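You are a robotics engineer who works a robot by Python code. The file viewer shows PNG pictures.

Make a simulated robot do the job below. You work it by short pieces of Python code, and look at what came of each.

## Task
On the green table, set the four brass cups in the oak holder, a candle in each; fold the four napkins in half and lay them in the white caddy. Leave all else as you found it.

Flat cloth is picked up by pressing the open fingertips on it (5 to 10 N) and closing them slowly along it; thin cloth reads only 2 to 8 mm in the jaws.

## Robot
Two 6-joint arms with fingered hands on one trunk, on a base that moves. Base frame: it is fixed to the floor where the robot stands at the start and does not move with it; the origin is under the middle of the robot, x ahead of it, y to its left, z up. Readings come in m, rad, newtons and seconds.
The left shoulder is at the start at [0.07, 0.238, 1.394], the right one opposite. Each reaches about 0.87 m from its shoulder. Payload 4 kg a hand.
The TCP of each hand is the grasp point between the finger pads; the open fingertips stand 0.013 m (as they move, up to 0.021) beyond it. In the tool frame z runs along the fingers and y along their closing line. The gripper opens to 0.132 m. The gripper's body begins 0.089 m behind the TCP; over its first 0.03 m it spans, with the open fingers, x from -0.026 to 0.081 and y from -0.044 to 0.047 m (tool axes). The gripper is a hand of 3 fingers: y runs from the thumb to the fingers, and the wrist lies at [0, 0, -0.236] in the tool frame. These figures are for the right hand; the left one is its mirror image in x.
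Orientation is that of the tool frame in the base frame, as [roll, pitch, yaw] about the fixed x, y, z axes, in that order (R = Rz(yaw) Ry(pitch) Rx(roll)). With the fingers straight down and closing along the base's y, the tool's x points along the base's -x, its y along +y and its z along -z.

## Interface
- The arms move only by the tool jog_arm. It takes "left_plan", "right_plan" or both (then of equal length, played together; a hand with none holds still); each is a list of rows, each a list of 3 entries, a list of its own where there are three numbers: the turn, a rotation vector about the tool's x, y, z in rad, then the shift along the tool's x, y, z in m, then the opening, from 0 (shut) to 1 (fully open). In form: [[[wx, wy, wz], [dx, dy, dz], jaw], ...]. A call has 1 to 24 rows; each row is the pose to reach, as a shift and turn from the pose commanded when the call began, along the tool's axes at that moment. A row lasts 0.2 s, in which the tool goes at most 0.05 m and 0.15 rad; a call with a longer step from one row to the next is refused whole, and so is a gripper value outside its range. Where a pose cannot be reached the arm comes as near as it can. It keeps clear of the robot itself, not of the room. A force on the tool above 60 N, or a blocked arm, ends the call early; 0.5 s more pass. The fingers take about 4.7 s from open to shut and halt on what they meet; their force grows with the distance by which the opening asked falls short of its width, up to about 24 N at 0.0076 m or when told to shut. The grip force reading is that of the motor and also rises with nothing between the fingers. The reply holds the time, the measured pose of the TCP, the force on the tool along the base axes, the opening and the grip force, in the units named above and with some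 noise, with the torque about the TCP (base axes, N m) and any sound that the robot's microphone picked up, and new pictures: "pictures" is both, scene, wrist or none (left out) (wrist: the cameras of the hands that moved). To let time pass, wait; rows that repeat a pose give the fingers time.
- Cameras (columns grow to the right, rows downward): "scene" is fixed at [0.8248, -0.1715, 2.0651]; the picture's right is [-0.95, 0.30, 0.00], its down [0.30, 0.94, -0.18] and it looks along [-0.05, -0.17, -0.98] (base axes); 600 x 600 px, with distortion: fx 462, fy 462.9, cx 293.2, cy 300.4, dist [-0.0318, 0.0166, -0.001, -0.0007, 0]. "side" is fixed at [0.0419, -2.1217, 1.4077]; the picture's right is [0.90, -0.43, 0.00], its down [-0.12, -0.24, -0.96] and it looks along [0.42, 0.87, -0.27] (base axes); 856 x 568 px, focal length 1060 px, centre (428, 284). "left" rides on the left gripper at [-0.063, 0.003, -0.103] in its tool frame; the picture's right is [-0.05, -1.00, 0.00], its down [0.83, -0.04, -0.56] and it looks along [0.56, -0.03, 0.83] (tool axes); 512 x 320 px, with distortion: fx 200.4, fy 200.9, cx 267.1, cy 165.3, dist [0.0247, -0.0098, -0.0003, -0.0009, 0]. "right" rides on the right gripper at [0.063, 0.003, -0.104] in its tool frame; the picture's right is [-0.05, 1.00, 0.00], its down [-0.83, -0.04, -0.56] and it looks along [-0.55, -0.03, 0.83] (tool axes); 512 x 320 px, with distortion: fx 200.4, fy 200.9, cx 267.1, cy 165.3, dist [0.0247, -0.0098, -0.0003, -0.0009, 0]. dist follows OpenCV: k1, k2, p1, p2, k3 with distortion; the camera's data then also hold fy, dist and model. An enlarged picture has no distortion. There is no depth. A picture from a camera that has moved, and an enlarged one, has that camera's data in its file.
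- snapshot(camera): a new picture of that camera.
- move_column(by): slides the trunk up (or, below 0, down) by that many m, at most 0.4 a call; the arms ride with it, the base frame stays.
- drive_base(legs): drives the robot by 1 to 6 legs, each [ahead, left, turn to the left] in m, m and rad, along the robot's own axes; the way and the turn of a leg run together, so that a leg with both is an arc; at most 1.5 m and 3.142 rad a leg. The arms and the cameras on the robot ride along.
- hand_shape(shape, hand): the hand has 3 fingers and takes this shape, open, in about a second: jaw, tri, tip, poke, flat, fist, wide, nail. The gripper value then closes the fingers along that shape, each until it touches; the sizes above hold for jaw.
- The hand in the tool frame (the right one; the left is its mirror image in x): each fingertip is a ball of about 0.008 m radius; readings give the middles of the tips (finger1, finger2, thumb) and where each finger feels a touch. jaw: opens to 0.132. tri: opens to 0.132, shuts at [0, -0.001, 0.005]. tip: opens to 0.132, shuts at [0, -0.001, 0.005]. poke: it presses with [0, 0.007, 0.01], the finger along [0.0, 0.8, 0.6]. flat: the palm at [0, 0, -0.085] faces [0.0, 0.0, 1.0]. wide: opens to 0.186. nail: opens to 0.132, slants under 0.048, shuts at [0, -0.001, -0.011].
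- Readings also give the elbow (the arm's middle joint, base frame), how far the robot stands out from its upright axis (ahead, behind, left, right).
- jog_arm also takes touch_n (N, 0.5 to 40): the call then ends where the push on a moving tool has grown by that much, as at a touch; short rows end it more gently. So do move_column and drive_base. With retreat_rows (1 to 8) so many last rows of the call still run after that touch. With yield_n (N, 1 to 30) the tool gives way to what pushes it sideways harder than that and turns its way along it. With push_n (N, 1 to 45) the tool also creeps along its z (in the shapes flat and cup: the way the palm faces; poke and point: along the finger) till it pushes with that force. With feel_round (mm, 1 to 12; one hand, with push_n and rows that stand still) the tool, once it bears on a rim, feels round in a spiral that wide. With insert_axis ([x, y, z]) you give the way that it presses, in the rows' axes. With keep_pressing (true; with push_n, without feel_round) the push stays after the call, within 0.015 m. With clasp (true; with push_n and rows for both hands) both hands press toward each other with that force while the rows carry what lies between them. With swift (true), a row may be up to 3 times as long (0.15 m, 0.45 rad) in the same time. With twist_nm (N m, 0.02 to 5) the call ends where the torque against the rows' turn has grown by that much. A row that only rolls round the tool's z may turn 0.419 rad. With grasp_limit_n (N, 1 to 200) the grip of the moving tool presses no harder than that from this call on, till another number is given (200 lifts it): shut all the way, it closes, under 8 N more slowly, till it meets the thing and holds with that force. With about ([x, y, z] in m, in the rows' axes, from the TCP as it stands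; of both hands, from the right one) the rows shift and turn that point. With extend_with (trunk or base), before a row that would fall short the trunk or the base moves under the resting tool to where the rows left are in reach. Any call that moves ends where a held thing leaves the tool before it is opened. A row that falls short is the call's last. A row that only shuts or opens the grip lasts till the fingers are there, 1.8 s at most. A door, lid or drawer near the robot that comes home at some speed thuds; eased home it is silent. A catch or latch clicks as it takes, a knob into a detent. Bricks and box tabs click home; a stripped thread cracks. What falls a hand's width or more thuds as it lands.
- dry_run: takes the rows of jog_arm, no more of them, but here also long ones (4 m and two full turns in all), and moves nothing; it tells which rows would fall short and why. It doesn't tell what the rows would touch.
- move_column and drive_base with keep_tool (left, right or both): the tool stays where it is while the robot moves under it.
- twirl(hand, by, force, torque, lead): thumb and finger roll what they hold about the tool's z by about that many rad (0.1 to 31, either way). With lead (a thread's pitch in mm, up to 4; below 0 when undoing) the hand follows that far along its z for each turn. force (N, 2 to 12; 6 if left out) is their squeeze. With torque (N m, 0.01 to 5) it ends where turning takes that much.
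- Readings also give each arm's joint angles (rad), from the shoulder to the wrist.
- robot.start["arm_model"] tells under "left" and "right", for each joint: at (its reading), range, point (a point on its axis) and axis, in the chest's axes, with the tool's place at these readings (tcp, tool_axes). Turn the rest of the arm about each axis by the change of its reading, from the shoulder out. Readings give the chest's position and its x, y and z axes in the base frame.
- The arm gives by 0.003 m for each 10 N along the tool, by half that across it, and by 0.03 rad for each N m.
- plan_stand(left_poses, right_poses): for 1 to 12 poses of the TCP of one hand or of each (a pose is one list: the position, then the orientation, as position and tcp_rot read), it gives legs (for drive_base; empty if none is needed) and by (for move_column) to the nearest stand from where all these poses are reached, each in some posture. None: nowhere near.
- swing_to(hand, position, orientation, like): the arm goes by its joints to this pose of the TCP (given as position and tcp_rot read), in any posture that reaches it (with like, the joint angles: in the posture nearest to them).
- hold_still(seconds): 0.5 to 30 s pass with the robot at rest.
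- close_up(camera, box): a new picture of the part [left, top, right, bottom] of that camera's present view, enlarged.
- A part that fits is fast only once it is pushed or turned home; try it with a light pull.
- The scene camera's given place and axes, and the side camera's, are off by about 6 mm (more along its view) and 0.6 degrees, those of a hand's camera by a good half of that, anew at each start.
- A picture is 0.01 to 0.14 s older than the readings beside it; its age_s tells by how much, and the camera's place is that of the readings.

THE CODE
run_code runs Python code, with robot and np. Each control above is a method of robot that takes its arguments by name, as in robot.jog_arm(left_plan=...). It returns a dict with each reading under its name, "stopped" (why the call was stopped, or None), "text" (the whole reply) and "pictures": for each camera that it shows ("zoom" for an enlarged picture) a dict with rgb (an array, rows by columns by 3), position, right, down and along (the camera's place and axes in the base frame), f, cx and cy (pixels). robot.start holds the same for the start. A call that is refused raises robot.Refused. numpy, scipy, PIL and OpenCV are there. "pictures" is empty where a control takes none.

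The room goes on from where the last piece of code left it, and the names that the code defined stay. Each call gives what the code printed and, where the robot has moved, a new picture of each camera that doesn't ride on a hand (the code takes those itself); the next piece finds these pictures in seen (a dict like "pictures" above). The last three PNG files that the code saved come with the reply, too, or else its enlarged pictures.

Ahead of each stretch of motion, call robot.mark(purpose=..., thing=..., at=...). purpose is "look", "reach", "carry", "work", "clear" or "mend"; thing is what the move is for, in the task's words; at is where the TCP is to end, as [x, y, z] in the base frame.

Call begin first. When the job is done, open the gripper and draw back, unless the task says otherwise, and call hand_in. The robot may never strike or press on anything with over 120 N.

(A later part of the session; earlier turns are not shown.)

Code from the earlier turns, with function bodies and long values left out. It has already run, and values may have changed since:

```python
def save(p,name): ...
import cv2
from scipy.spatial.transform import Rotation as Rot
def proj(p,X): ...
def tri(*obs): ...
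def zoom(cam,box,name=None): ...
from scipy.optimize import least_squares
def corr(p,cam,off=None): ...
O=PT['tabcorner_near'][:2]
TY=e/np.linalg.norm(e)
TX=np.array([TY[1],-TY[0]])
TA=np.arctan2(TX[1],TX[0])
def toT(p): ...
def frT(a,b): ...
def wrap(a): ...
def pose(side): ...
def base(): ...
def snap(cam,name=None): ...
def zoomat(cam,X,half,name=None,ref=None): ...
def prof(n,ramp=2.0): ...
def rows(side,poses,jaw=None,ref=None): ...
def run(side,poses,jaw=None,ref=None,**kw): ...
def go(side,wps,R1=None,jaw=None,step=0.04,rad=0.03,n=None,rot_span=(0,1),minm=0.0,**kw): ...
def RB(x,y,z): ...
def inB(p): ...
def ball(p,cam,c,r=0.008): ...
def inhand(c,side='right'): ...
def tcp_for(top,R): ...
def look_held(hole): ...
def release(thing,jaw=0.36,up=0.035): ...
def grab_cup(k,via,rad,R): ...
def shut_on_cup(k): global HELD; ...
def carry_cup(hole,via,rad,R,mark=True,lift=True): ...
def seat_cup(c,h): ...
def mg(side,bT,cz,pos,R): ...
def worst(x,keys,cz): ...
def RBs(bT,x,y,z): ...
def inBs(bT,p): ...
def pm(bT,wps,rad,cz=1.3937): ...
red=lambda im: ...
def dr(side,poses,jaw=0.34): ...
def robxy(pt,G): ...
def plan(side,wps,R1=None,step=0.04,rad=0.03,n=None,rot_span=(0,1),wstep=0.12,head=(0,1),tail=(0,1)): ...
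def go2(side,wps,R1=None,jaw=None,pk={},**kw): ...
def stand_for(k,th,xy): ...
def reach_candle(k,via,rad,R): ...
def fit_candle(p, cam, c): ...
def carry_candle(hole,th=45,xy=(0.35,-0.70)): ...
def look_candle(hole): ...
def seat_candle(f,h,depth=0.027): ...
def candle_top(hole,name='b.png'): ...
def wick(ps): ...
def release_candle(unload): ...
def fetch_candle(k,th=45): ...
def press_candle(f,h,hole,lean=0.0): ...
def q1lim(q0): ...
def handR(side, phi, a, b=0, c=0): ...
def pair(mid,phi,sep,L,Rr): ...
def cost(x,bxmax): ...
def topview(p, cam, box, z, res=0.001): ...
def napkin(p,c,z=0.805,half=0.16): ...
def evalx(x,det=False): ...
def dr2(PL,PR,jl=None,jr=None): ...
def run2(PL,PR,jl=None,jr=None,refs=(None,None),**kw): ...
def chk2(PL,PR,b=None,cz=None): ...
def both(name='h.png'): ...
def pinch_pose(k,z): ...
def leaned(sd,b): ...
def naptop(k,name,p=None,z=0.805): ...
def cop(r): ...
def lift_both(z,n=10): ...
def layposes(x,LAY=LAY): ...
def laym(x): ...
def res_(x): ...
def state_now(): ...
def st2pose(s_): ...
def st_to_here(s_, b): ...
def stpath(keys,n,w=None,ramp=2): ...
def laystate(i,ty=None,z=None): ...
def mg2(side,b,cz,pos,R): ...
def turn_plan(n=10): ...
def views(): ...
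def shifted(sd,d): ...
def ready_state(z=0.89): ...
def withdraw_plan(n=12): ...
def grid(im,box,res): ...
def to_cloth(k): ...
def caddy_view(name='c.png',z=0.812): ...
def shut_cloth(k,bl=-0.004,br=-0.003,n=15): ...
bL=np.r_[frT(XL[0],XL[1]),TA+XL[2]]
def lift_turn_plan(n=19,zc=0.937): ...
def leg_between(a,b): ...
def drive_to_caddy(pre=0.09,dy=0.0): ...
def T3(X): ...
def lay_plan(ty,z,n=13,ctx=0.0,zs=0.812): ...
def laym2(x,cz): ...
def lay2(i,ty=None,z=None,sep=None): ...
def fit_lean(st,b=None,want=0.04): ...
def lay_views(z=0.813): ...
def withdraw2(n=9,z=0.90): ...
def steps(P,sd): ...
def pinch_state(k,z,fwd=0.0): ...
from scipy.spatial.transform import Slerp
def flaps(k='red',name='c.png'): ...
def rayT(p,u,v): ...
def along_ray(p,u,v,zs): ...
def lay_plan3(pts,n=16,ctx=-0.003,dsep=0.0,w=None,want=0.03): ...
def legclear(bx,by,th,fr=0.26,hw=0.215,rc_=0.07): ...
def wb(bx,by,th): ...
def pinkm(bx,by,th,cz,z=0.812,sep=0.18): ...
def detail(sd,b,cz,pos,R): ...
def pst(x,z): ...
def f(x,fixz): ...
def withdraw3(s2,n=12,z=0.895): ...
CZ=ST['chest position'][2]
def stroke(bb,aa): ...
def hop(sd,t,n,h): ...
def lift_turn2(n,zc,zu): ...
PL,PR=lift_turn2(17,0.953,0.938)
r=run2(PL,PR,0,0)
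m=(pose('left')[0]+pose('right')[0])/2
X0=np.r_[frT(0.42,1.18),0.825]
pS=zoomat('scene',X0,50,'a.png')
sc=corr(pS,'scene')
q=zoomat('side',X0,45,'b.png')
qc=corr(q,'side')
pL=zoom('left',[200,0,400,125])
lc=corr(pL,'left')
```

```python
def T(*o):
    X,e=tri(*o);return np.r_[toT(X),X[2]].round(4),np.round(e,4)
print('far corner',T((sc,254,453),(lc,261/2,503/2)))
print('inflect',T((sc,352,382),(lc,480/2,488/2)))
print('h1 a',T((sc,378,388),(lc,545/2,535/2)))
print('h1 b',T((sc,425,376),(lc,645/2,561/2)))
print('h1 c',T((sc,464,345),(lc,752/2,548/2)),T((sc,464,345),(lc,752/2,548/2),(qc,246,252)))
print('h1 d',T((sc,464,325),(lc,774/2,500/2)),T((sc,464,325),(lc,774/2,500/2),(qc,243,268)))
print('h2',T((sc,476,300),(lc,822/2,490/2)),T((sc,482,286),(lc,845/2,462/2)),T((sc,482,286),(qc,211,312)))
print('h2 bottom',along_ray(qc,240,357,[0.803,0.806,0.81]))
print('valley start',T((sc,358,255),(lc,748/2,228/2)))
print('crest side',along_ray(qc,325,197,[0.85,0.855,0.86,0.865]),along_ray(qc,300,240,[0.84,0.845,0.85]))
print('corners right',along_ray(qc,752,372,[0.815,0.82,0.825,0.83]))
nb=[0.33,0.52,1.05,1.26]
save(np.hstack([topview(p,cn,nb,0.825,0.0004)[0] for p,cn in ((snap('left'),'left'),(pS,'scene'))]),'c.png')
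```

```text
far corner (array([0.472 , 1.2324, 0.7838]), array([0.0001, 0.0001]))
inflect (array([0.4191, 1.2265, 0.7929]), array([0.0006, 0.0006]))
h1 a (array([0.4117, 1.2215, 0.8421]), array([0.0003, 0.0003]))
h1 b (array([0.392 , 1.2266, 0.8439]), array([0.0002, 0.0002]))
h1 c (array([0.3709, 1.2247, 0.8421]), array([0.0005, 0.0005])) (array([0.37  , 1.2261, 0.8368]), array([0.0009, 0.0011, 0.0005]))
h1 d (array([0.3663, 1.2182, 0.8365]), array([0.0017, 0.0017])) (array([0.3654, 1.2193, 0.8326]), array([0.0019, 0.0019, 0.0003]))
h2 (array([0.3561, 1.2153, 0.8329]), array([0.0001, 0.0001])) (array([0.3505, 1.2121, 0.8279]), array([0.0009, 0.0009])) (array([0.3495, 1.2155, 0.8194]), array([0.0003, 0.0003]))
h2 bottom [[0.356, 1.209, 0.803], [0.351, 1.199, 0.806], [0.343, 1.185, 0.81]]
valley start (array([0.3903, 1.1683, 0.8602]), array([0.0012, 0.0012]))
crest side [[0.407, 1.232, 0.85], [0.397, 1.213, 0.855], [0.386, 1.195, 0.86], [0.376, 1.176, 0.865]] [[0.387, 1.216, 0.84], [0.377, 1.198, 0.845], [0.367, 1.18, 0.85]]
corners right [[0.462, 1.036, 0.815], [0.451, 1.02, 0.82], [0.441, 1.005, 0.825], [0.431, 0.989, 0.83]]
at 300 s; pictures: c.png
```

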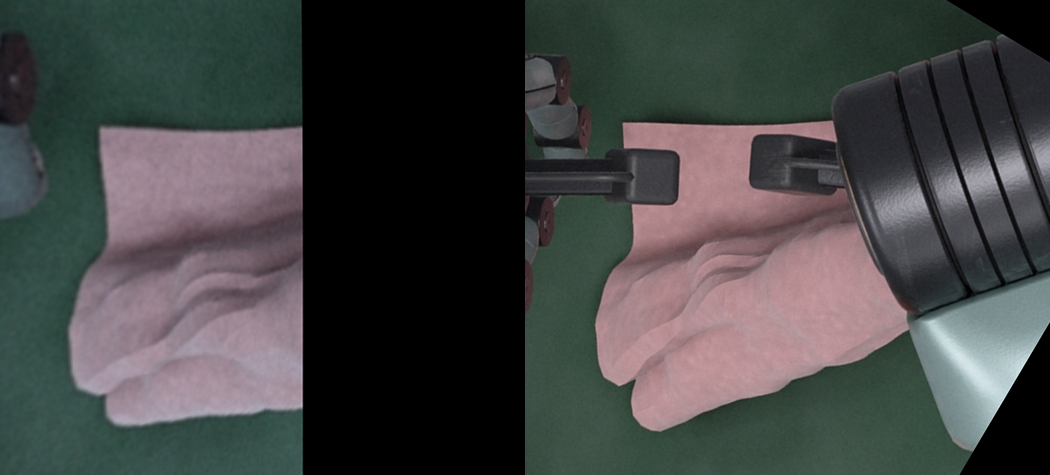

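```python
V0=[corr(zoom('left',[200,0,400,125]),'left'),corr(zoom('left',[240,0,368,80]),'left'),corr(zoom('left',[240,45,368,125]),'left')];S0=corr(zoomat('scene',np.r_[frT(0.40,1.19),0.83],40),'scene')
Rg=handR('left',TA+0.33,0.28,-0.25,0)
pg=np.r_[frT(0.384,1.198),0.834];ppre=pg-0.055*Rg[:,2]
print(toT(ppre),ppre[2],mg2('left',base(),CZ,pg,Rg)[0],mg2('left',base(),CZ,ppre,Rg)[0])
p0,R0=pose('left');sl=Slerp([0,1],Rot.from_matrix([R0,Rg]));U=prof(9,2)
P=[(p0+(ppre-p0)*np.array([min(1,u*1.1),min(1,u*1.1),u**1.5]),sl(min(u,1)).as_matrix()) for u in U]
print(np.round([mg2('left',base(),CZ,*p)[0] for p in P],2),steps(P,'left'));print(robot.dry_run(left_plan=rows('left',P,0.5))['text'])
print(robot.dry_run(left_plan=rows('left',P+[(pg,Rg)],0.5))['text'])
```

```text
[0.3664 1.2075] 0.8852148203672531 -0.06908399055207641 -0.0759813004922336
[ 0.1   0.08  0.06  0.07  0.03 -0.01 -0.04 -0.07 -0.08] (np.float64(0.01679043842793972), np.float64(0.07845222787323448))
left hand would fall short: row 6, 7, 8, 9 (row 6: the arm would meet the robot's body; short by 0.003 m and 0.017 rad; the last pose is in reach with the trunk moved by 0.2 m; with extend_with the robot looks for a place from which the rows are in reach)
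left fingertips at the last pose, as now bent (base frame): [[0.688, 0.123, 0.885], [0.676, 0.142, 0.878], [0.678, 0.13, 0.882]]
left hand would fall short: row 6, 7, 8, 9, 10 (row 6: the arm would meet the robot's body; short by 0.003 m and 0.017 rad; the last pose is in reach with the trunk moved by 0.15 m; with extend_with the robot looks for a place from which the rows are in reach)
left fingertips at the last pose, as now bent (base frame): [[0.708, 0.118, 0.834], [0.696, 0.137, 0.827], [0.697, 0.125, 0.831]]
at 300 s; pictures: scene, side, 845_zoom.png, 846_zoom.png, 848_zoom.png
```

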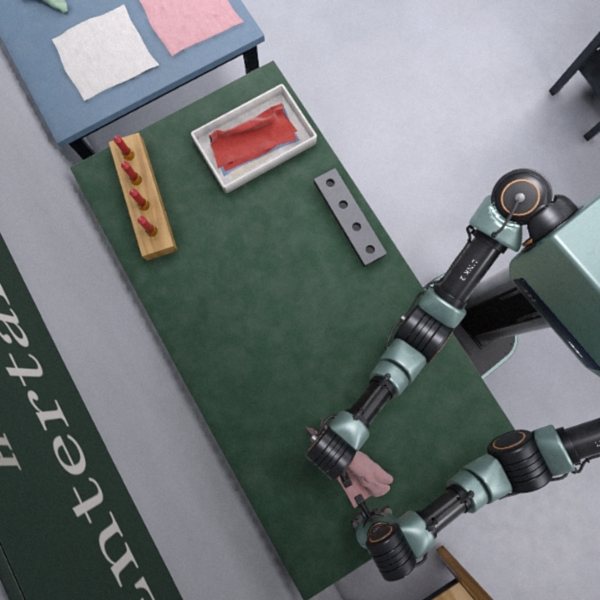

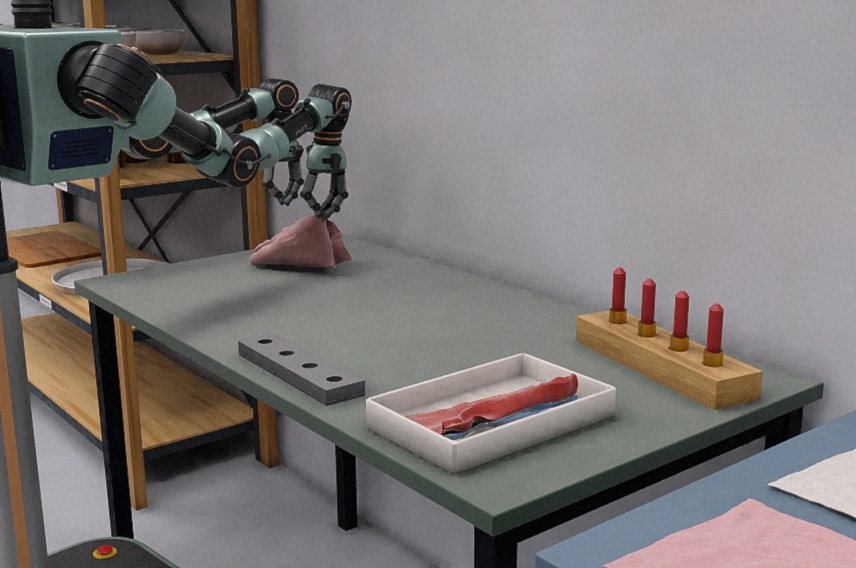

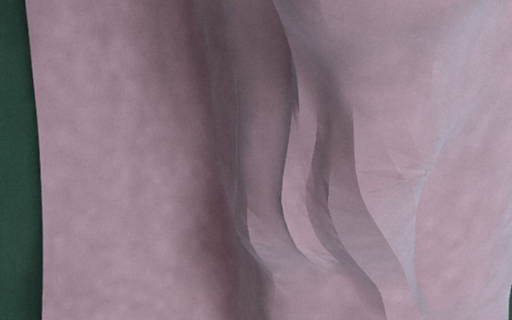

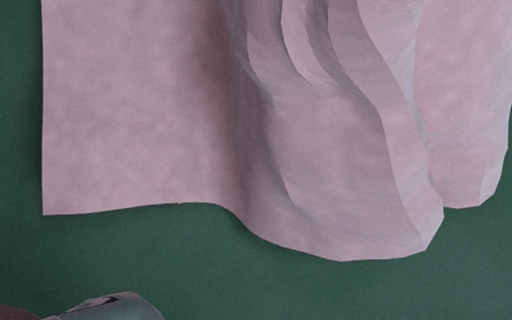

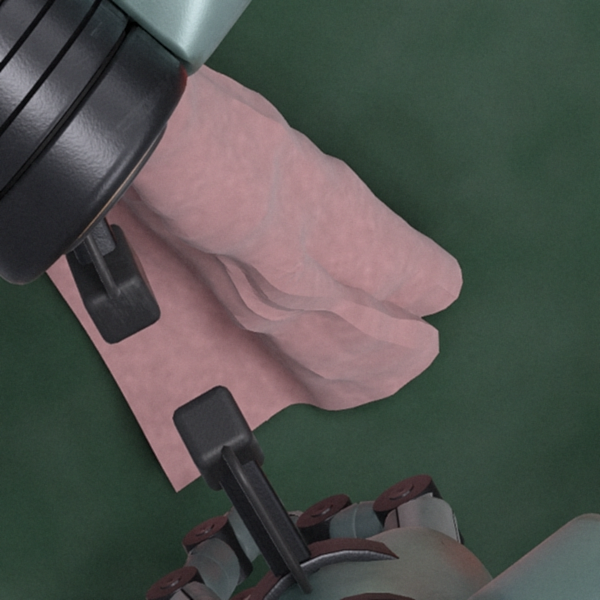

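```python
for c in (0.15,0.3):
  for a in (0.3,0.4,0.5):
    out=[]
    for b in (0,-0.1,-0.2,-0.3,-0.4):
        R=handR('left',TA+c,a,b,0);out.append((round(float(mg2('left',base(),CZ,pg,R)[0]),2),round(float(mg2('left',base(),CZ,pg-0.05*R[:,2],R)[0]),2)))
    print(c,a,out)
```

```text
0.15 0.3 [(0.16, 0.07), (0.11, 0.11), (0.06, 0.09), (-0.01, 0.0), (-0.09, -0.09)]
0.15 0.4 [(0.23, 0.1), (0.19, 0.14), (0.14, 0.2), (0.07, 0.12), (0.0, 0.04)]
0.15 0.5 [(0.26, 0.14), (0.26, 0.19), (0.21, 0.25), (0.15, 0.23), (0.09, 0.17)]
0.3 0.3 [(0.14, 0.09), (0.08, 0.11), (0.0, 0.02), (-0.09, -0.1), (-0.17, -0.2)]
0.3 0.4 [(0.2, 0.12), (0.15, 0.17), (0.07, 0.12), (-0.01, 0.01), (-0.08, -0.07)]
0.3 0.5 [(0.27, 0.17), (0.22, 0.22), (0.14, 0.22), (0.06, 0.13), (0.0, 0.05)]
at 300 s; pictures: none, as the robot has not moved
```

```python
Rg=handR('left',TA+0.27,0.43,-0.25,0);ppre=pg-0.052*Rg[:,2]
p0,R0=pose('left');sl=Slerp([0,1],Rot.from_matrix([R0,Rg]));U=prof(10,2)
P=[(p0+(ppre-p0)*np.array([min(1,u*1.05),min(1,u*1.05),u**1.5]),sl(min(u,1)).as_matrix()) for u in U]
t=robot.dry_run(left_plan=rows('left',P,0.5))['text'];print(t);assert 'every row' in t
robot.mark(purpose='mend',thing='napkin',at=[*map(float,pg)])
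r=run('left',P,0.5)
pL=snap('left');save(cv2.resize(pL['rgb'],None,fx=2,fy=2),'h.png')
zoomat('side',np.r_[frT(0.40,1.18),0.85],50,'b.png')
u,v=proj(corr(pL,'left'),np.r_[frT(0.39,1.195),0.84])[0];print(u,v)
V1=[corr(zoom('left',[int(u-128),max(0,int(v-80)),int(u+128),max(0,int(v-80))+160],'a.png'),'left')]
```

```text
every row is in reach
left fingertips at the last pose, as now bent (base frame): [[0.686, 0.13, 0.881], [0.675, 0.149, 0.871], [0.676, 0.137, 0.877]]
left t 303.1 stop None pos [0.6772, 0.1392, 0.88] rot [2.892, 0.429, 2.065] F [0.1, 0.0, -0.7] w 0.0657 gf 0.1
    {"left joints allow a turn about the tool's z of": [3.316, -2.618]}
262.25371837711066 114.93051837313584
at 303 s; pictures: scene, side, h.png, b.png, a.png
```

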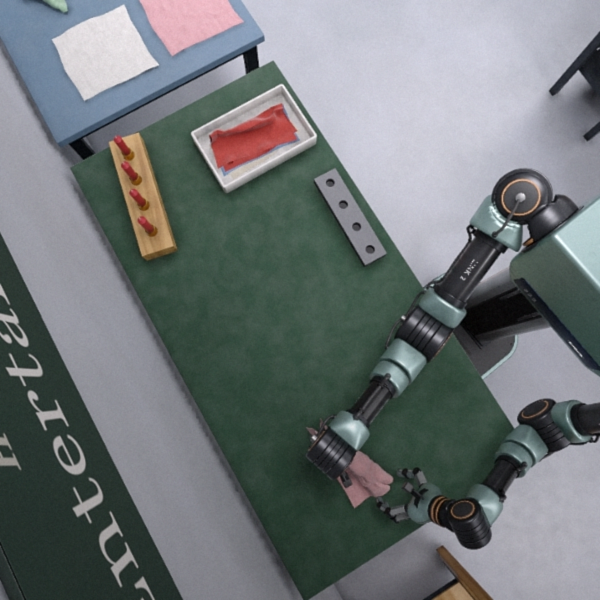

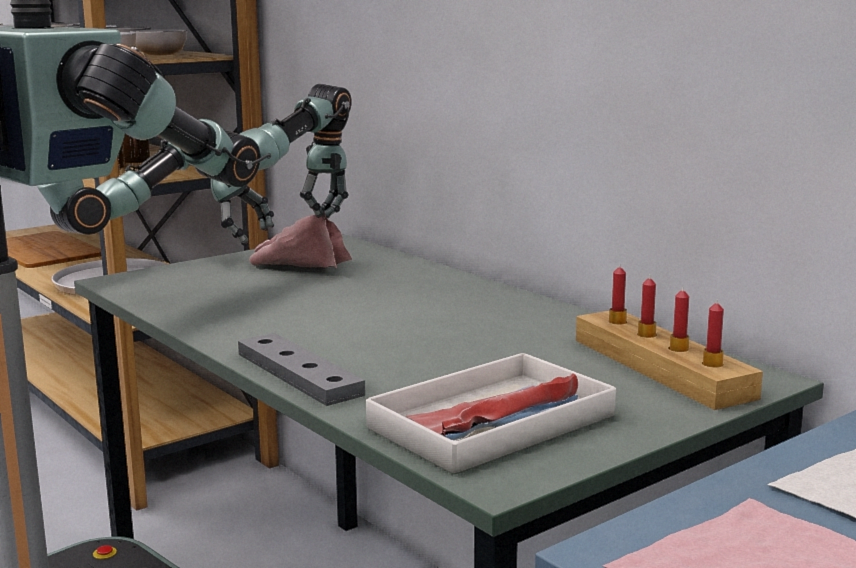

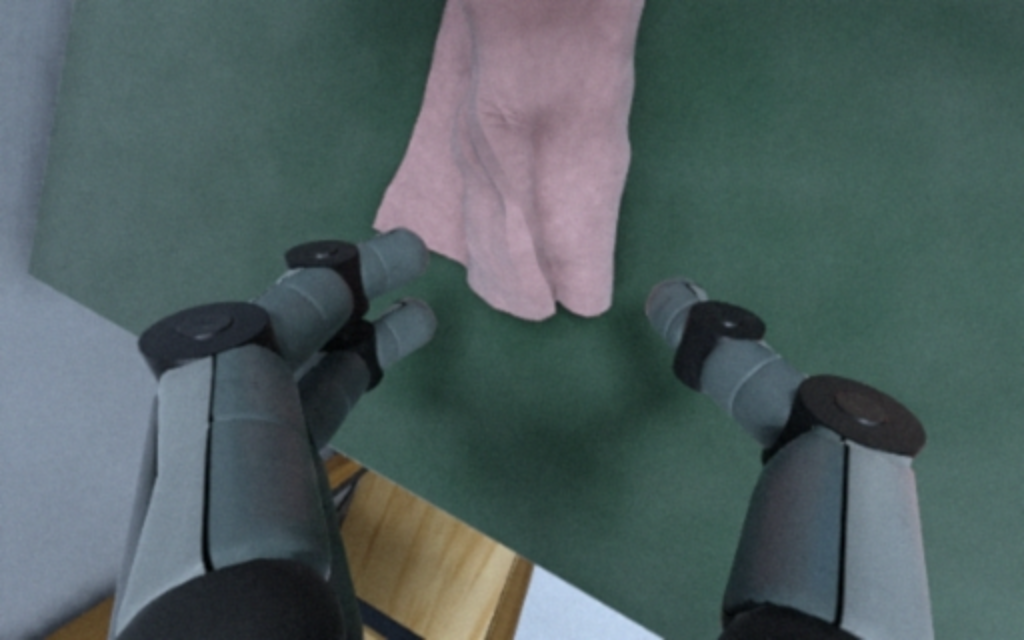

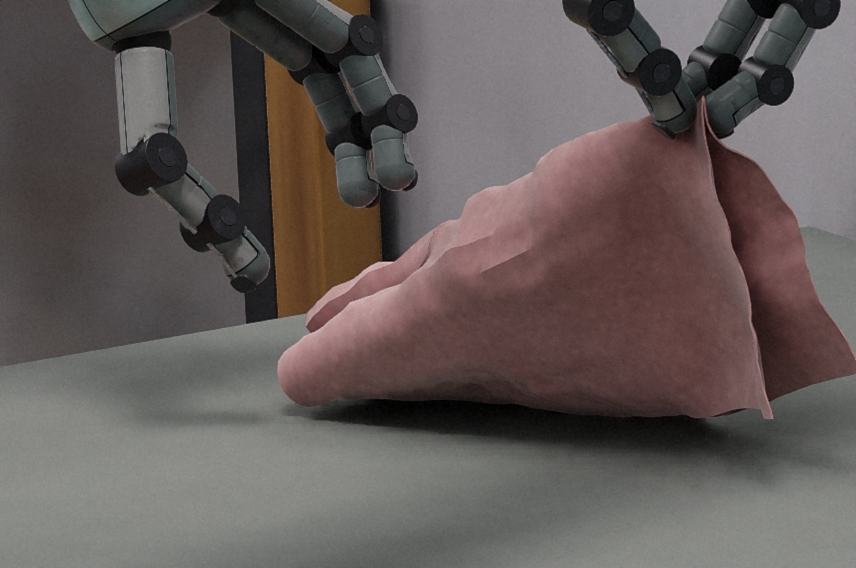

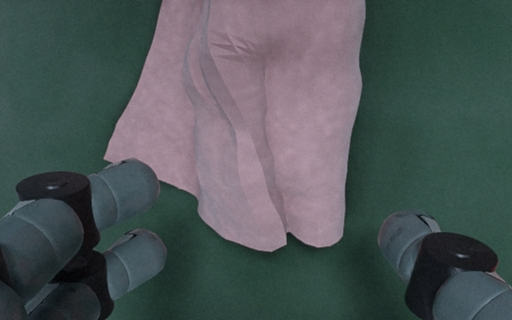

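```python
V1=[corr(zoom('left',[200,90,328,170]),'left'),corr(zoom('left',[200,25,328,105]),'left')]
from scipy.ndimage import gaussian_filter as gf
txs=np.arange(0.48,0.335,-0.0005);tys=np.arange(1.24,1.13,-0.0005)
def samp(Vs,z):
    X=O+txs[:,None,None]*TX+tys[None,:,None]*TY;X=np.concatenate([X,np.full(X.shape[:2]+(1,),z)],2);out=np.zeros(X.shape[:2],np.float32);ok=np.zeros(X.shape[:2],bool)
    for p in Vs:
        uv=proj(p,X.reshape(-1,3)).reshape(len(txs),len(tys),2).astype(np.float32);H,W=p['rgb'].shape[:2]
        m=(uv[...,0]>1)&(uv[...,0]<W-2)&(uv[...,1]>1)&(uv[...,1]<H-2)&~ok
        g=cv2.remap(gf(p['rgb'].astype(np.float32).mean(2),0.8),uv[...,0],uv[...,1],cv2.INTER_LINEAR);out[m]=g[m];ok|=m
    return out
zs=np.arange(0.795,0.90,0.001);C=[]
for z in zs:
    a=samp(V0[1:]+V0[:1],z);b=samp(V1,z);a=a-gf(a,4);b=b-gf(b,4)
    C.append(gf(a*b,6)/np.sqrt(gf(a*a,6)*gf(b*b,6)+1e-3))
C=np.array(C);Z=zs[C.argmax(0)];Q=C.max(0)
for ty_ in (1.22,1.21,1.20,1.19,1.18,1.17,1.16):
    j=np.argmin(abs(tys-ty_));print(ty_,' '.join('%d:%s'%(round(txs[i]*1000),('%d'%round((Z[i,j]-0.8)*1000)) if Q[i,j]>0.5 else '-') for i in range(len(txs)-10,0,-10)))
im=cv2.applyColorMap(np.clip((Z-0.8)/0.08*255,0,255).astype(np.uint8),cv2.COLORMAP_JET)[...,::-1].copy();im[Q<0.5]=0
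save(cv2.resize(np.hstack([im,np.repeat(samp(V1,0.84)[...,None],3,2).astype(np.uint8)]),None,fx=2,fy=2),'c.png')
```

```text
1.22 340:- 345:- 350:26 355:27 360:28 365:36 370:37 375:38 380:40 385:39 390:38 395:38 400:34 405:- 410:- 415:9 420:8 425:8 430:8 435:8 440:8 445:- 450:- 455:- 460:- 465:- 470:- 475:-
1.21 340:20 345:20 350:21 355:- 360:28 365:37 370:- 375:- 380:- 385:- 390:- 395:90 400:90 405:- 410:- 415:- 420:- 425:- 430:6 435:6 440:8 445:- 450:- 455:- 460:- 465:- 470:- 475:-
1.2 340:24 345:24 350:84 355:84 360:- 365:- 370:- 375:- 380:- 385:- 390:60 395:- 400:54 405:- 410:- 415:42 420:27 425:- 430:- 435:6 440:7 445:8 450:9 455:- 460:- 465:- 470:- 475:-
1.19 340:57 345:58 350:85 355:85 360:85 365:34 370:- 375:51 380:- 385:- 390:61 395:61 400:60 405:- 410:3 415:85 420:85 425:- 430:- 435:- 440:7 445:- 450:7 455:6 460:6 465:6 470:6 475:6
1.18 340:60 345:60 350:61 355:84 360:84 365:37 370:- 375:- 380:- 385:46 390:- 395:19 400:- 405:82 410:64 415:65 420:- 425:- 430:85 435:- 440:- 445:- 450:6 455:6 460:6 465:6 470:6 475:-
1.17 340:62 345:63 350:63 355:42 360:82 365:82 370:42 375:- 380:- 385:- 390:- 395:38 400:- 405:- 410:79 415:- 420:84 425:95 430:- 435:- 440:- 445:- 450:- 455:- 460:6 465:6 470:6 475:-
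1.16 340:64 345:65 350:66 355:67 360:45 365:45 370:84 375:- 380:- 385:- 390:- 395:- 400:- 405:- 410:- 415:- 420:- 425:- 430:- 435:- 440:- 445:- 450:- 455:- 460:6 465:5 470:5 475:5
at 303 s; pictures: c.png
```

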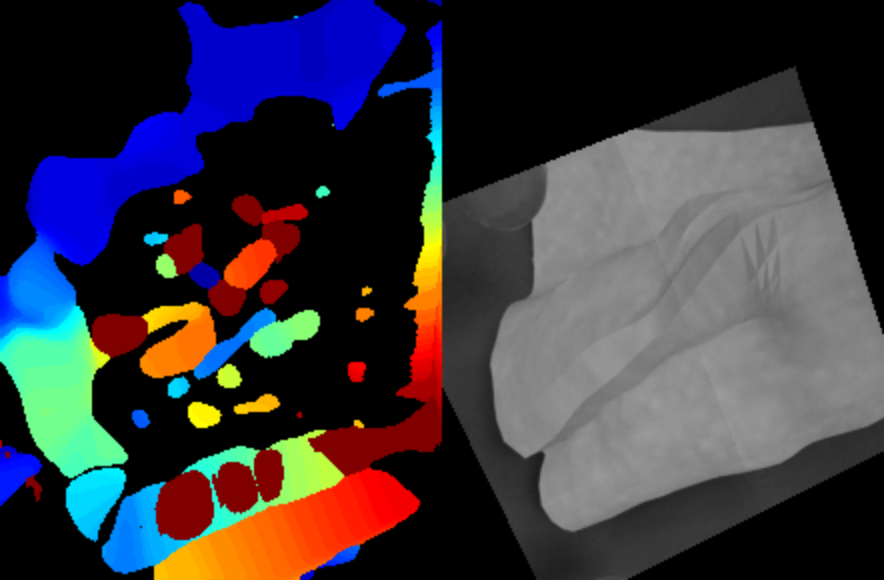

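```python
Rg=handR('left',TA+0.27,0.43,-0.20,0);pg=np.r_[frT(0.3845,1.199),0.838]
p0,R0=pose('left');sl=Slerp([0,1],Rot.from_matrix([R0,Rg]));U=prof(5,2)
P=[(p0+(pg-p0)*u,sl(min(u,1)).as_matrix()) for u in U]
t=robot.dry_run(left_plan=rows('left',P,0.5))['text'];print(t);assert 'every row' in t
r=run('left',P,0.5)
pL=snap('left');save(cv2.resize(pL['rgb'],None,fx=2,fy=2),'h.png')
zoomat('side',np.r_[frT(0.40,1.18),0.85],45,'b.png');zoomat('scene',np.r_[frT(0.40,1.19),0.83],40,'a.png')
```

```text
every row is in reach
left fingertips at the last pose, as now bent (base frame): [[0.741, 0.14, 0.846], [0.731, 0.159, 0.836], [0.668, 0.105, 0.826]]
left t 304.6 stop None pos [0.7004, 0.1289, 0.8374] rot [2.936, 0.433, 2.072] F [0.0, 0.3, -1.0] w 0.0657 gf 0.0
    {"left joints allow a turn about the tool's z of": [3.142, -2.618]}
at 305 s; pictures: scene, side, h.png, b.png, a.png
```

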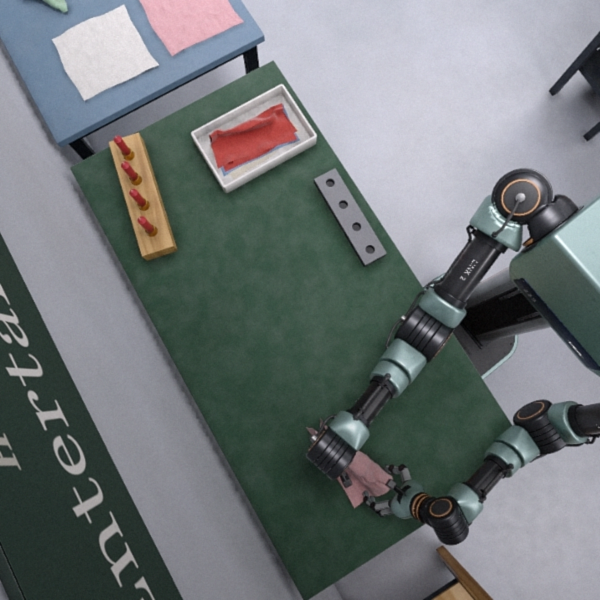

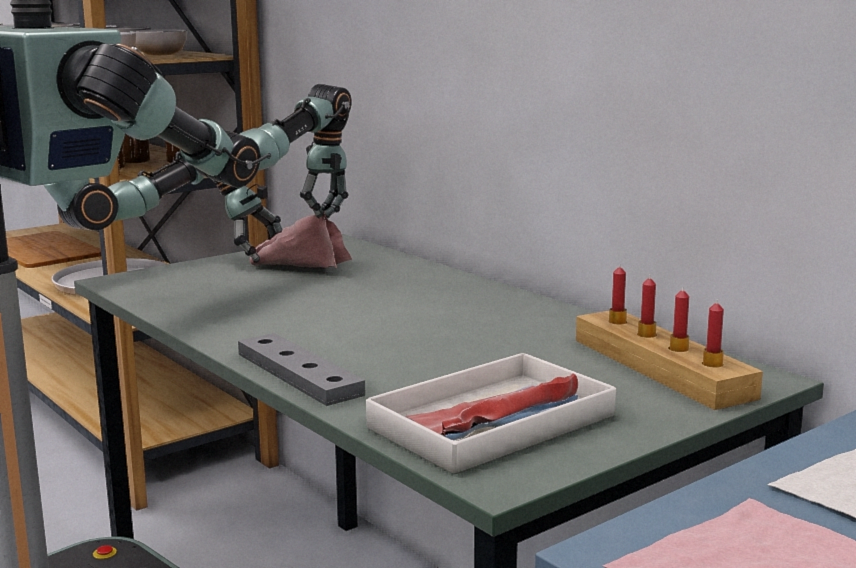

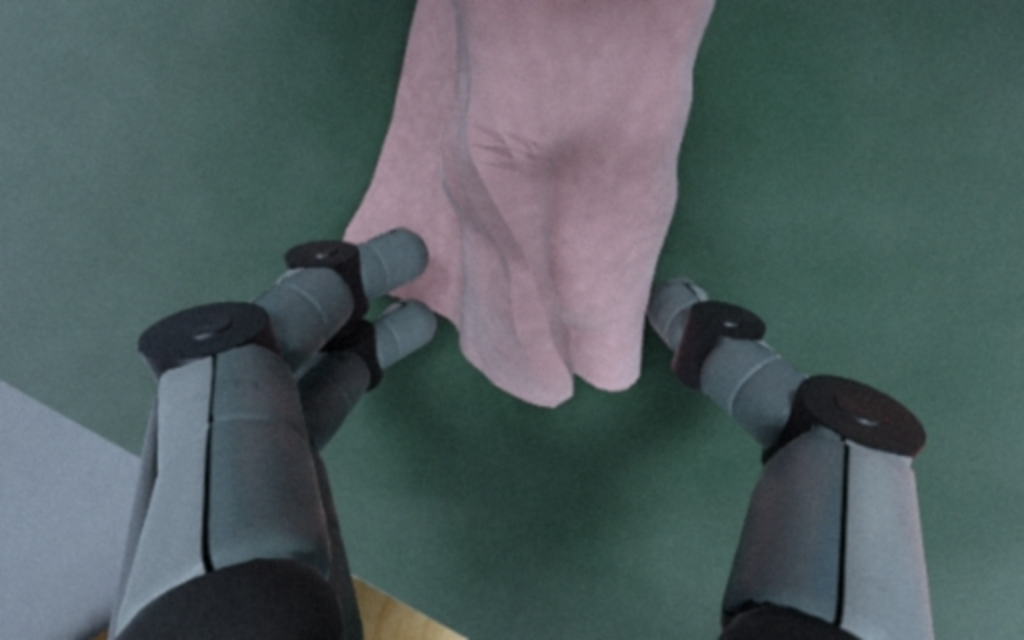

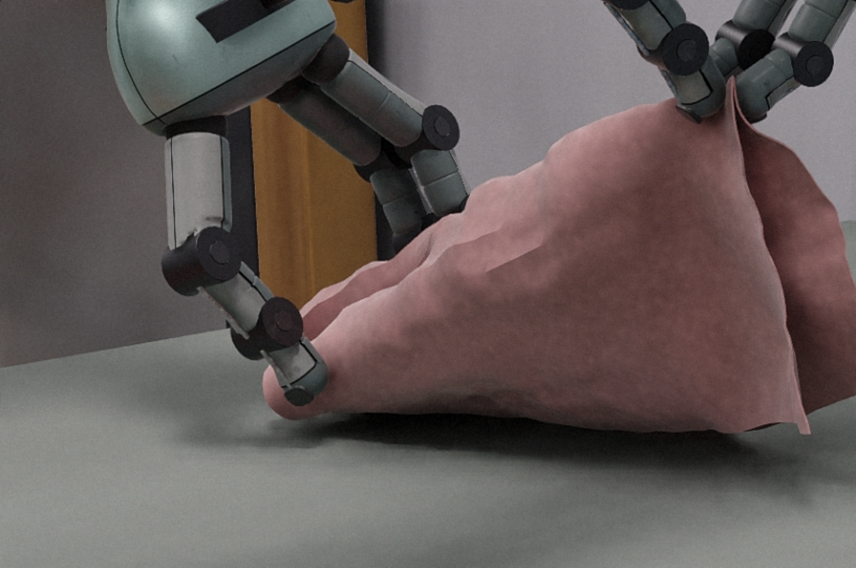

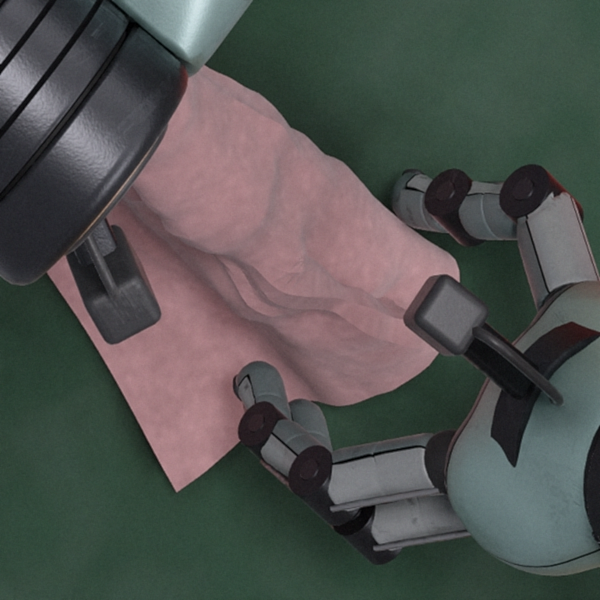

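```python
p0,R0=pose('left');tg=(p0-0.003*R0[:,0]+0.002*R0[:,2],R0)
r=run('left',[tg]*15,0.0,grasp_limit_n=24);print(r['left_fingertips'])
pL=snap('left');save(cv2.resize(pL['rgb'],None,fx=2,fy=2),'h.png')
zoomat('side',np.r_[frT(0.40,1.18),0.85],45,'b.png');zoomat('scene',np.r_[frT(0.40,1.19),0.83],40,'a.png')
```

```text
left t 307.9 stop None pos [0.7029, 0.126, 0.8373] rot [2.936, 0.435, 2.072] F [0.2, -0.1, -0.6] w 0.0 gf 24.3
    {'left_mean force': [0.02, 0.22, -0.76], 'right_mean force': [0.28, -0.19, -0.27], "left joints allow a turn about the tool's z of": [3.142, -2.618]}
[[-0.0117, 0.0049, 0.0064], [0.0124, 0.0067, 0.0062], [0.0003, -0.0058, 0.0054]]
at 308 s; pictures: scene, side, h.png, b.png, a.png
```

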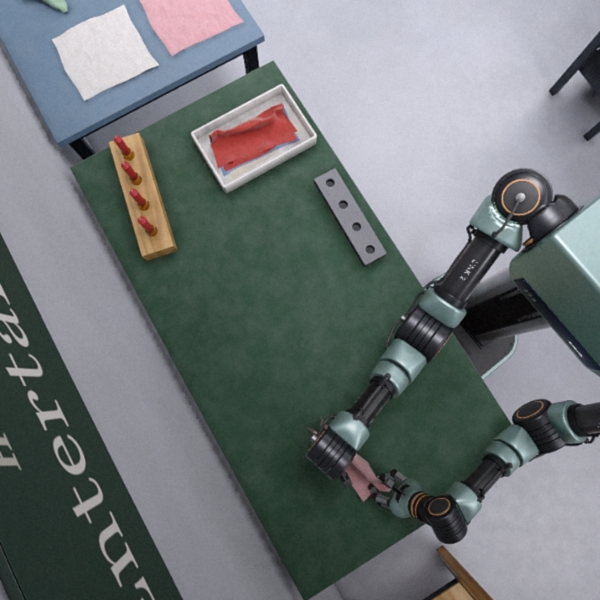

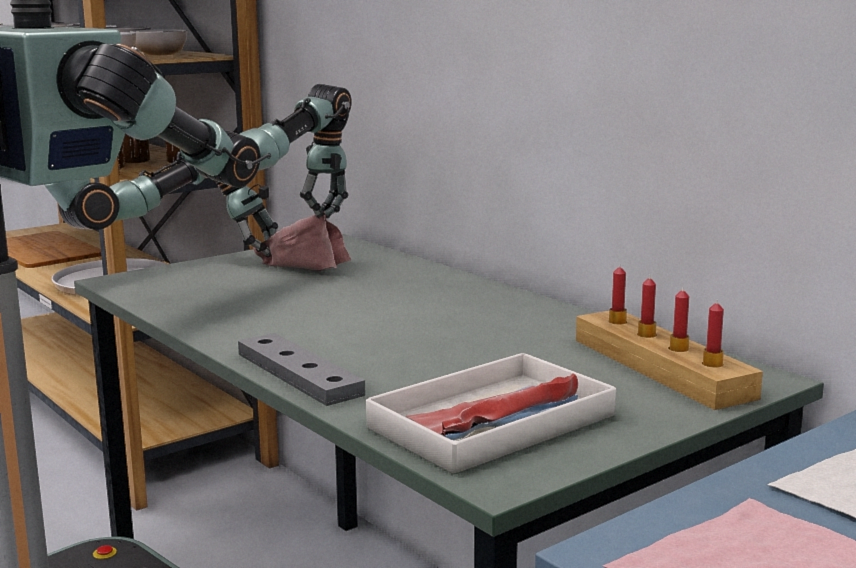

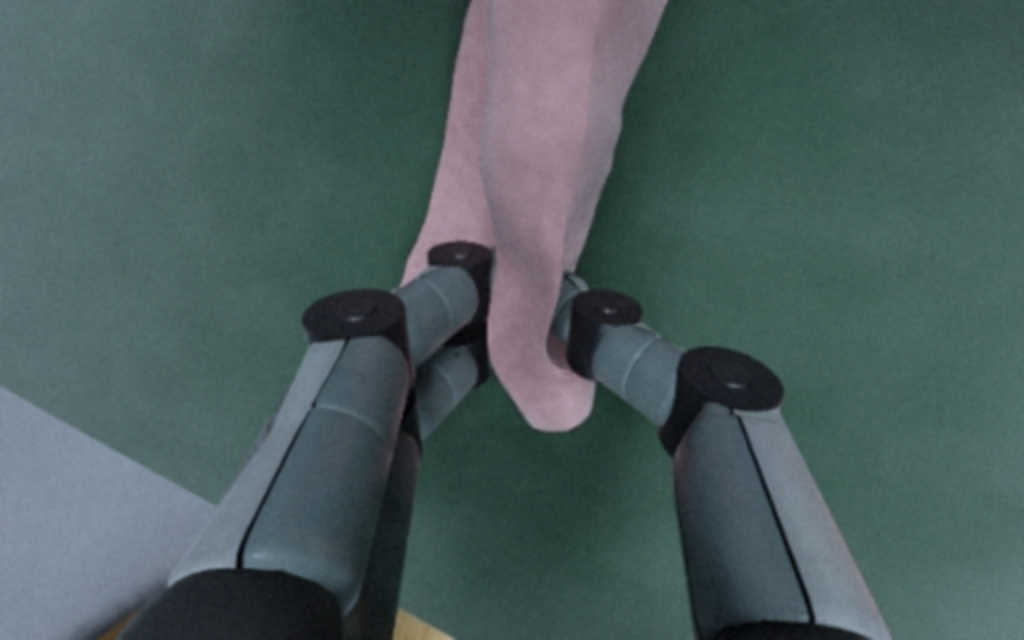

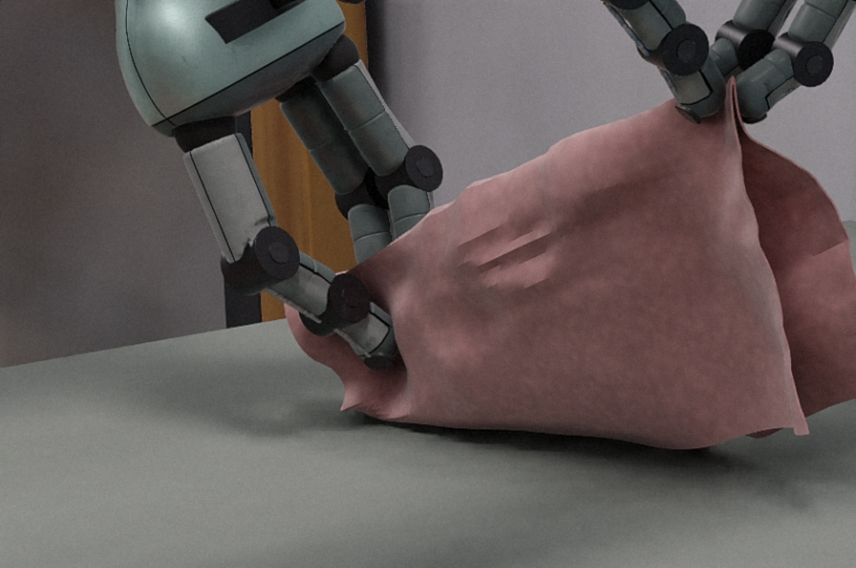

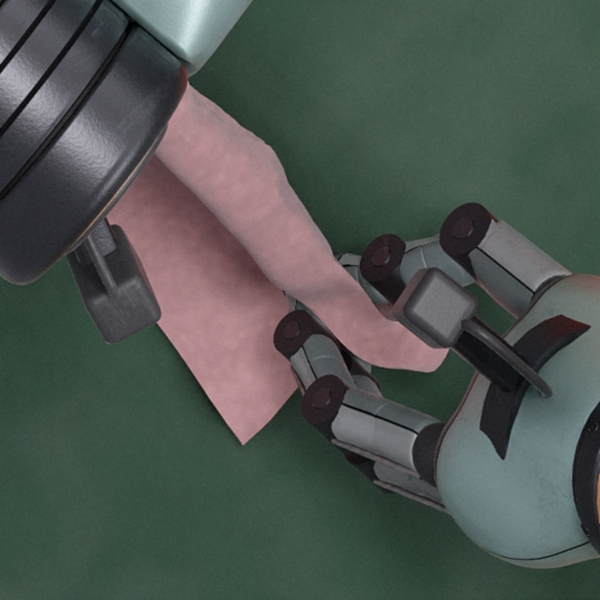

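```python
p0,R0=pose('left');pr,Rr=pose('right');d0=p0-pr;L0=np.linalg.norm(d0);print(L0)
p1=np.r_[frT(0.436,1.229),0.926];d1=p1-pr;L1=np.linalg.norm(d1);print(L1)
R1=handR('left',TA+0.015,0.05,-0.04,0);sl=Slerp([0,1],Rot.from_matrix([R0,R1]));U=prof(11,2);P=[]
for u in U:
    d=d0/L0*(1-u)+d1/L1*u;d/=np.linalg.norm(d);P.append((pr+d*(L0+(L1-L0)*min(1,2*u)),sl(min(u,1)).as_matrix()))
print(np.round([mg2('left',base(),CZ,*p)[0] for p in P],2),steps(P,'left'));t=robot.dry_run(left_plan=rows('left',P,0))['text'];print(t);assert 'every row' in t
robot.mark(purpose='mend',thing='napkin',at=[*map(float,p1)])
r=run('left',P,0.0);print(r['left_fingertips'])
both();m=(pose('left')[0]+pose('right')[0])/2;zoomat('side',m-[0,0,0.05],55,'b.png');zoomat('scene',m-[0,0,0.05],70,'a.png')
```

```text
0.19408663014231556
0.18988423752415726
[0.11 0.13 0.14 0.15 0.15 0.16 0.15 0.13 0.11 0.11 0.1 ] (np.float64(0.012203825659118915), np.float64(0.05687217478526153))
every row is in reach
left fingertips at the last pose, as now bent (base frame): [[0.751, 0.158, 0.92], [0.746, 0.181, 0.919], [0.737, 0.167, 0.92]]
left t 310.6 stop None pos [0.7437, 0.168, 0.9257] rot [3.107, 0.047, 1.81] F [0.1, -0.4, 0.2] w 0.0 gf 24.2
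    {"left joints allow a turn about the tool's z of": [2.967, -2.967]}
[[-0.0117, 0.0049, 0.0064], [0.0124, 0.0067, 0.0062], [0.0003, -0.0058, 0.0054]]
at 311 s; pictures: scene, side, h.png, b.png, a.png
```

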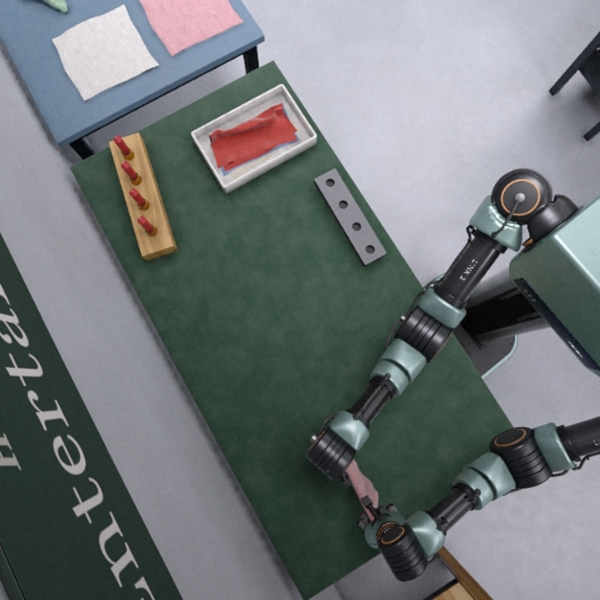

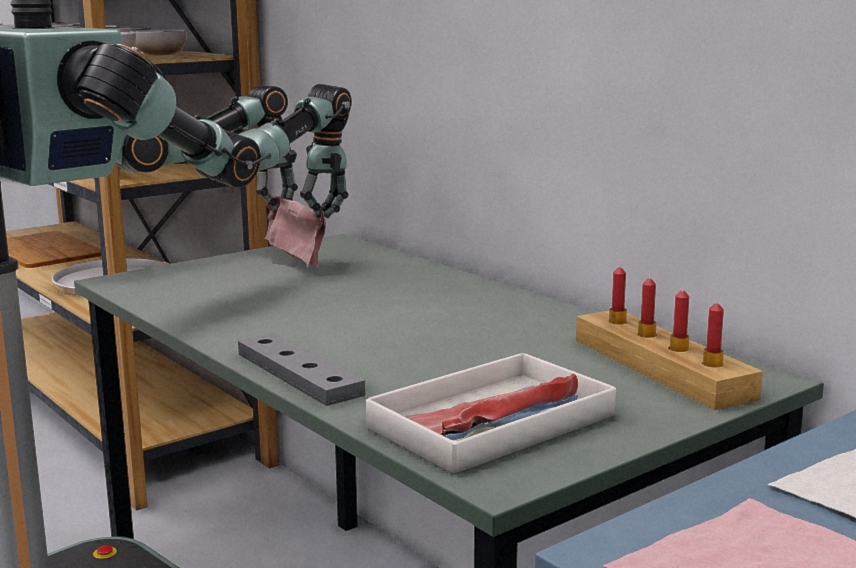

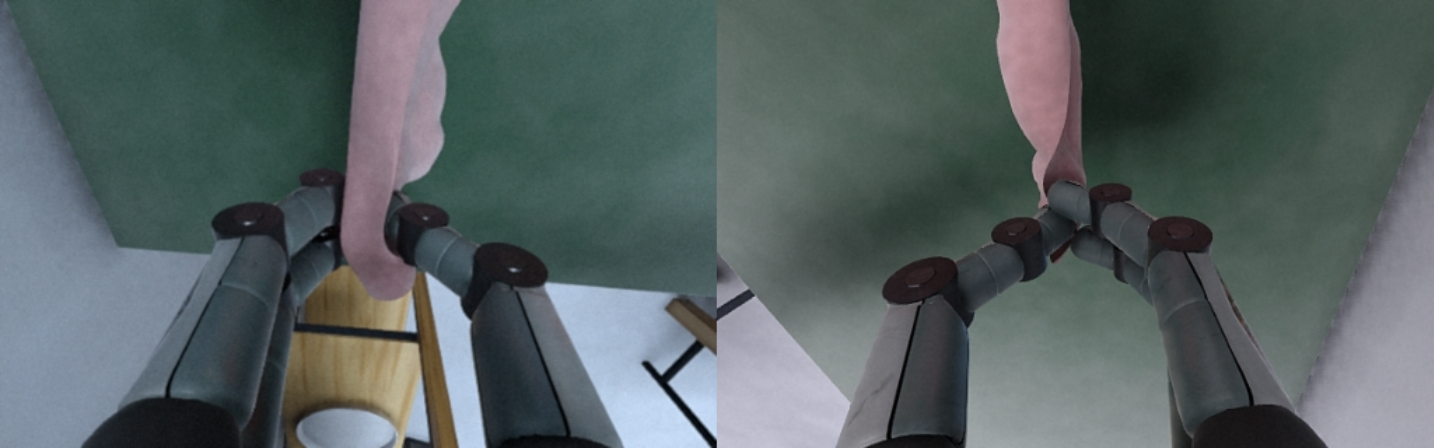

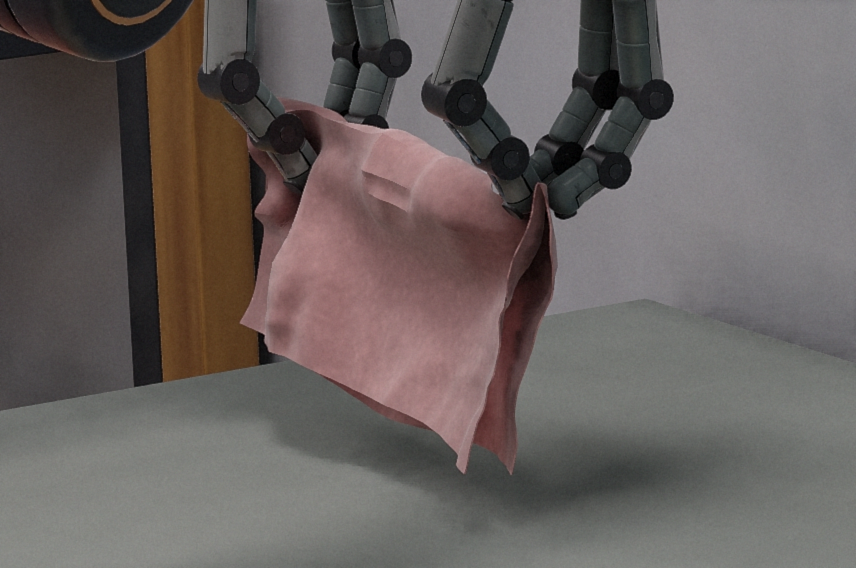

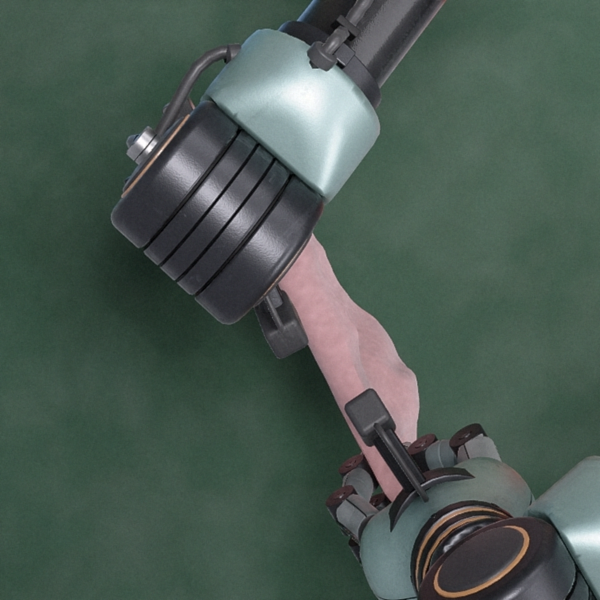

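```python
q=zoomat('side',m-[0,0,0.05],55);qc=corr(q,'side')
print('near L',along_ray(qc,240,322,[0.83,0.835,0.84,0.845]));print('near R',along_ray(qc,464,473,[0.81,0.815,0.82,0.825]));print('far R',along_ray(qc,512,474,[0.81,0.815,0.82,0.825]))
print('top L',along_ray(qc,285,98,[0.95,0.955,0.96,0.965]));print('top R',along_ray(qc,541,183,[0.945,0.95,0.955]))
DZ=0.018
def split(PL,PR,dz0,dz1,n=None):
    n=len(PL);D=np.linspace(dz0,dz1,n+1)[1:];return [(p-[0,0,d/2],R) for (p,R),d in zip(PL,D)],[(p+[0,0,d/2],R) for (p,R),d in zip(PR,D)]
s0=state_now();dz0=pose('right')[0][2]-pose('left')[0][2];print(s0,dz0)
zc=0.945
s1=st_to_here(laystate(0,ty=0.27,z=zc),bL);s1[4]=s0[4]-0.002;s1=fit_lean(s1,want=0.04);b=base();fw=np.array([np.cos(b[2]),np.sin(b[2])]);lf=np.array([-fw[1],fw[0]])
n=11
def mk(x):
    m_=(s0+s1)/2;m_[3]=s0[3]+wrap(s1[3]-s0[3])/2;m_[:2]+=x[0]*fw+x[1]*lf;m_[2]=zc;m_[[5,6,8,9]]+=x[2:6]
    return split(*stpath([s0,m_,s1],n,w=[1,1]),dz0,DZ)
def f(x):
    PL,PR=mk(x);m_=np.array([mg2('left',b,CZ,*p)[0] for p in PL]+[mg2('right',b,CZ,*p)[0] for p in PR]);return np.r_[x*[4,4,1,1,1,1],20*np.maximum(0,0.03-m_)]
x=least_squares(f,np.array([0.02,0.02,0.001,-0.03,0.03,0.001]),diff_step=1e-3,max_nfev=20).x;print(x,s1[5:])
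PL,PR=mk(x);chk2(PL,PR);print(steps(PL,'left'),steps(PR,'right'));print(dr2(PL,PR,0,0))
```

```text
near L [[0.453, 1.328, 0.83], [0.442, 1.309, 0.835], [0.432, 1.29, 0.84], [0.421, 1.271, 0.845]]
near R [[0.427, 1.093, 0.81], [0.417, 1.077, 0.815], [0.407, 1.061, 0.82], [0.397, 1.045, 0.825]]
far R [[0.442, 1.079, 0.81], [0.432, 1.063, 0.815], [0.421, 1.047, 0.82], [0.411, 1.031, 0.825]]
top L [[0.434, 1.244, 0.95], [0.421, 1.221, 0.955], [0.408, 1.199, 0.96], [0.395, 1.176, 0.965]]
top R [[0.434, 1.036, 0.945], [0.421, 1.016, 0.95], [0.408, 0.996, 0.955]]
[ 0.7657  0.0766  0.9332  0.2362  0.188   0.0469 -0.0347  0.003   0.0802
  0.0476 -0.0629] 0.015000000000000013
[ 0.0232  0.0039  0.      0.      0.1234 -0.0499] [ 0.0546 -0.2312  0.      0.5776  0.188   0.    ]
left [0.11 0.13 0.14 0.16 0.18 0.19 0.18 0.15 0.12 0.1  0.09]
right [0.04 0.04 0.03 0.03 0.04 0.05 0.06 0.05 0.04 0.03 0.02]
(np.float64(0.010800398882055742), np.float64(0.06319488763385137)) (np.float64(0.017950865708742575), np.float64(0.1098889155706733))
every row is in reach
left fingertips at the last pose, as now bent (base frame): [[0.76, 0.118, 0.932], [0.768, 0.14, 0.931], [0.753, 0.132, 0.93]]
right fingertips at the last pose, as now bent (base frame): [[0.701, -0.036, 0.959], [0.701, -0.057, 0.947], [0.692, -0.045, 0.954]]
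at 311 s; pictures: scene, side, 886_zoom.png
```

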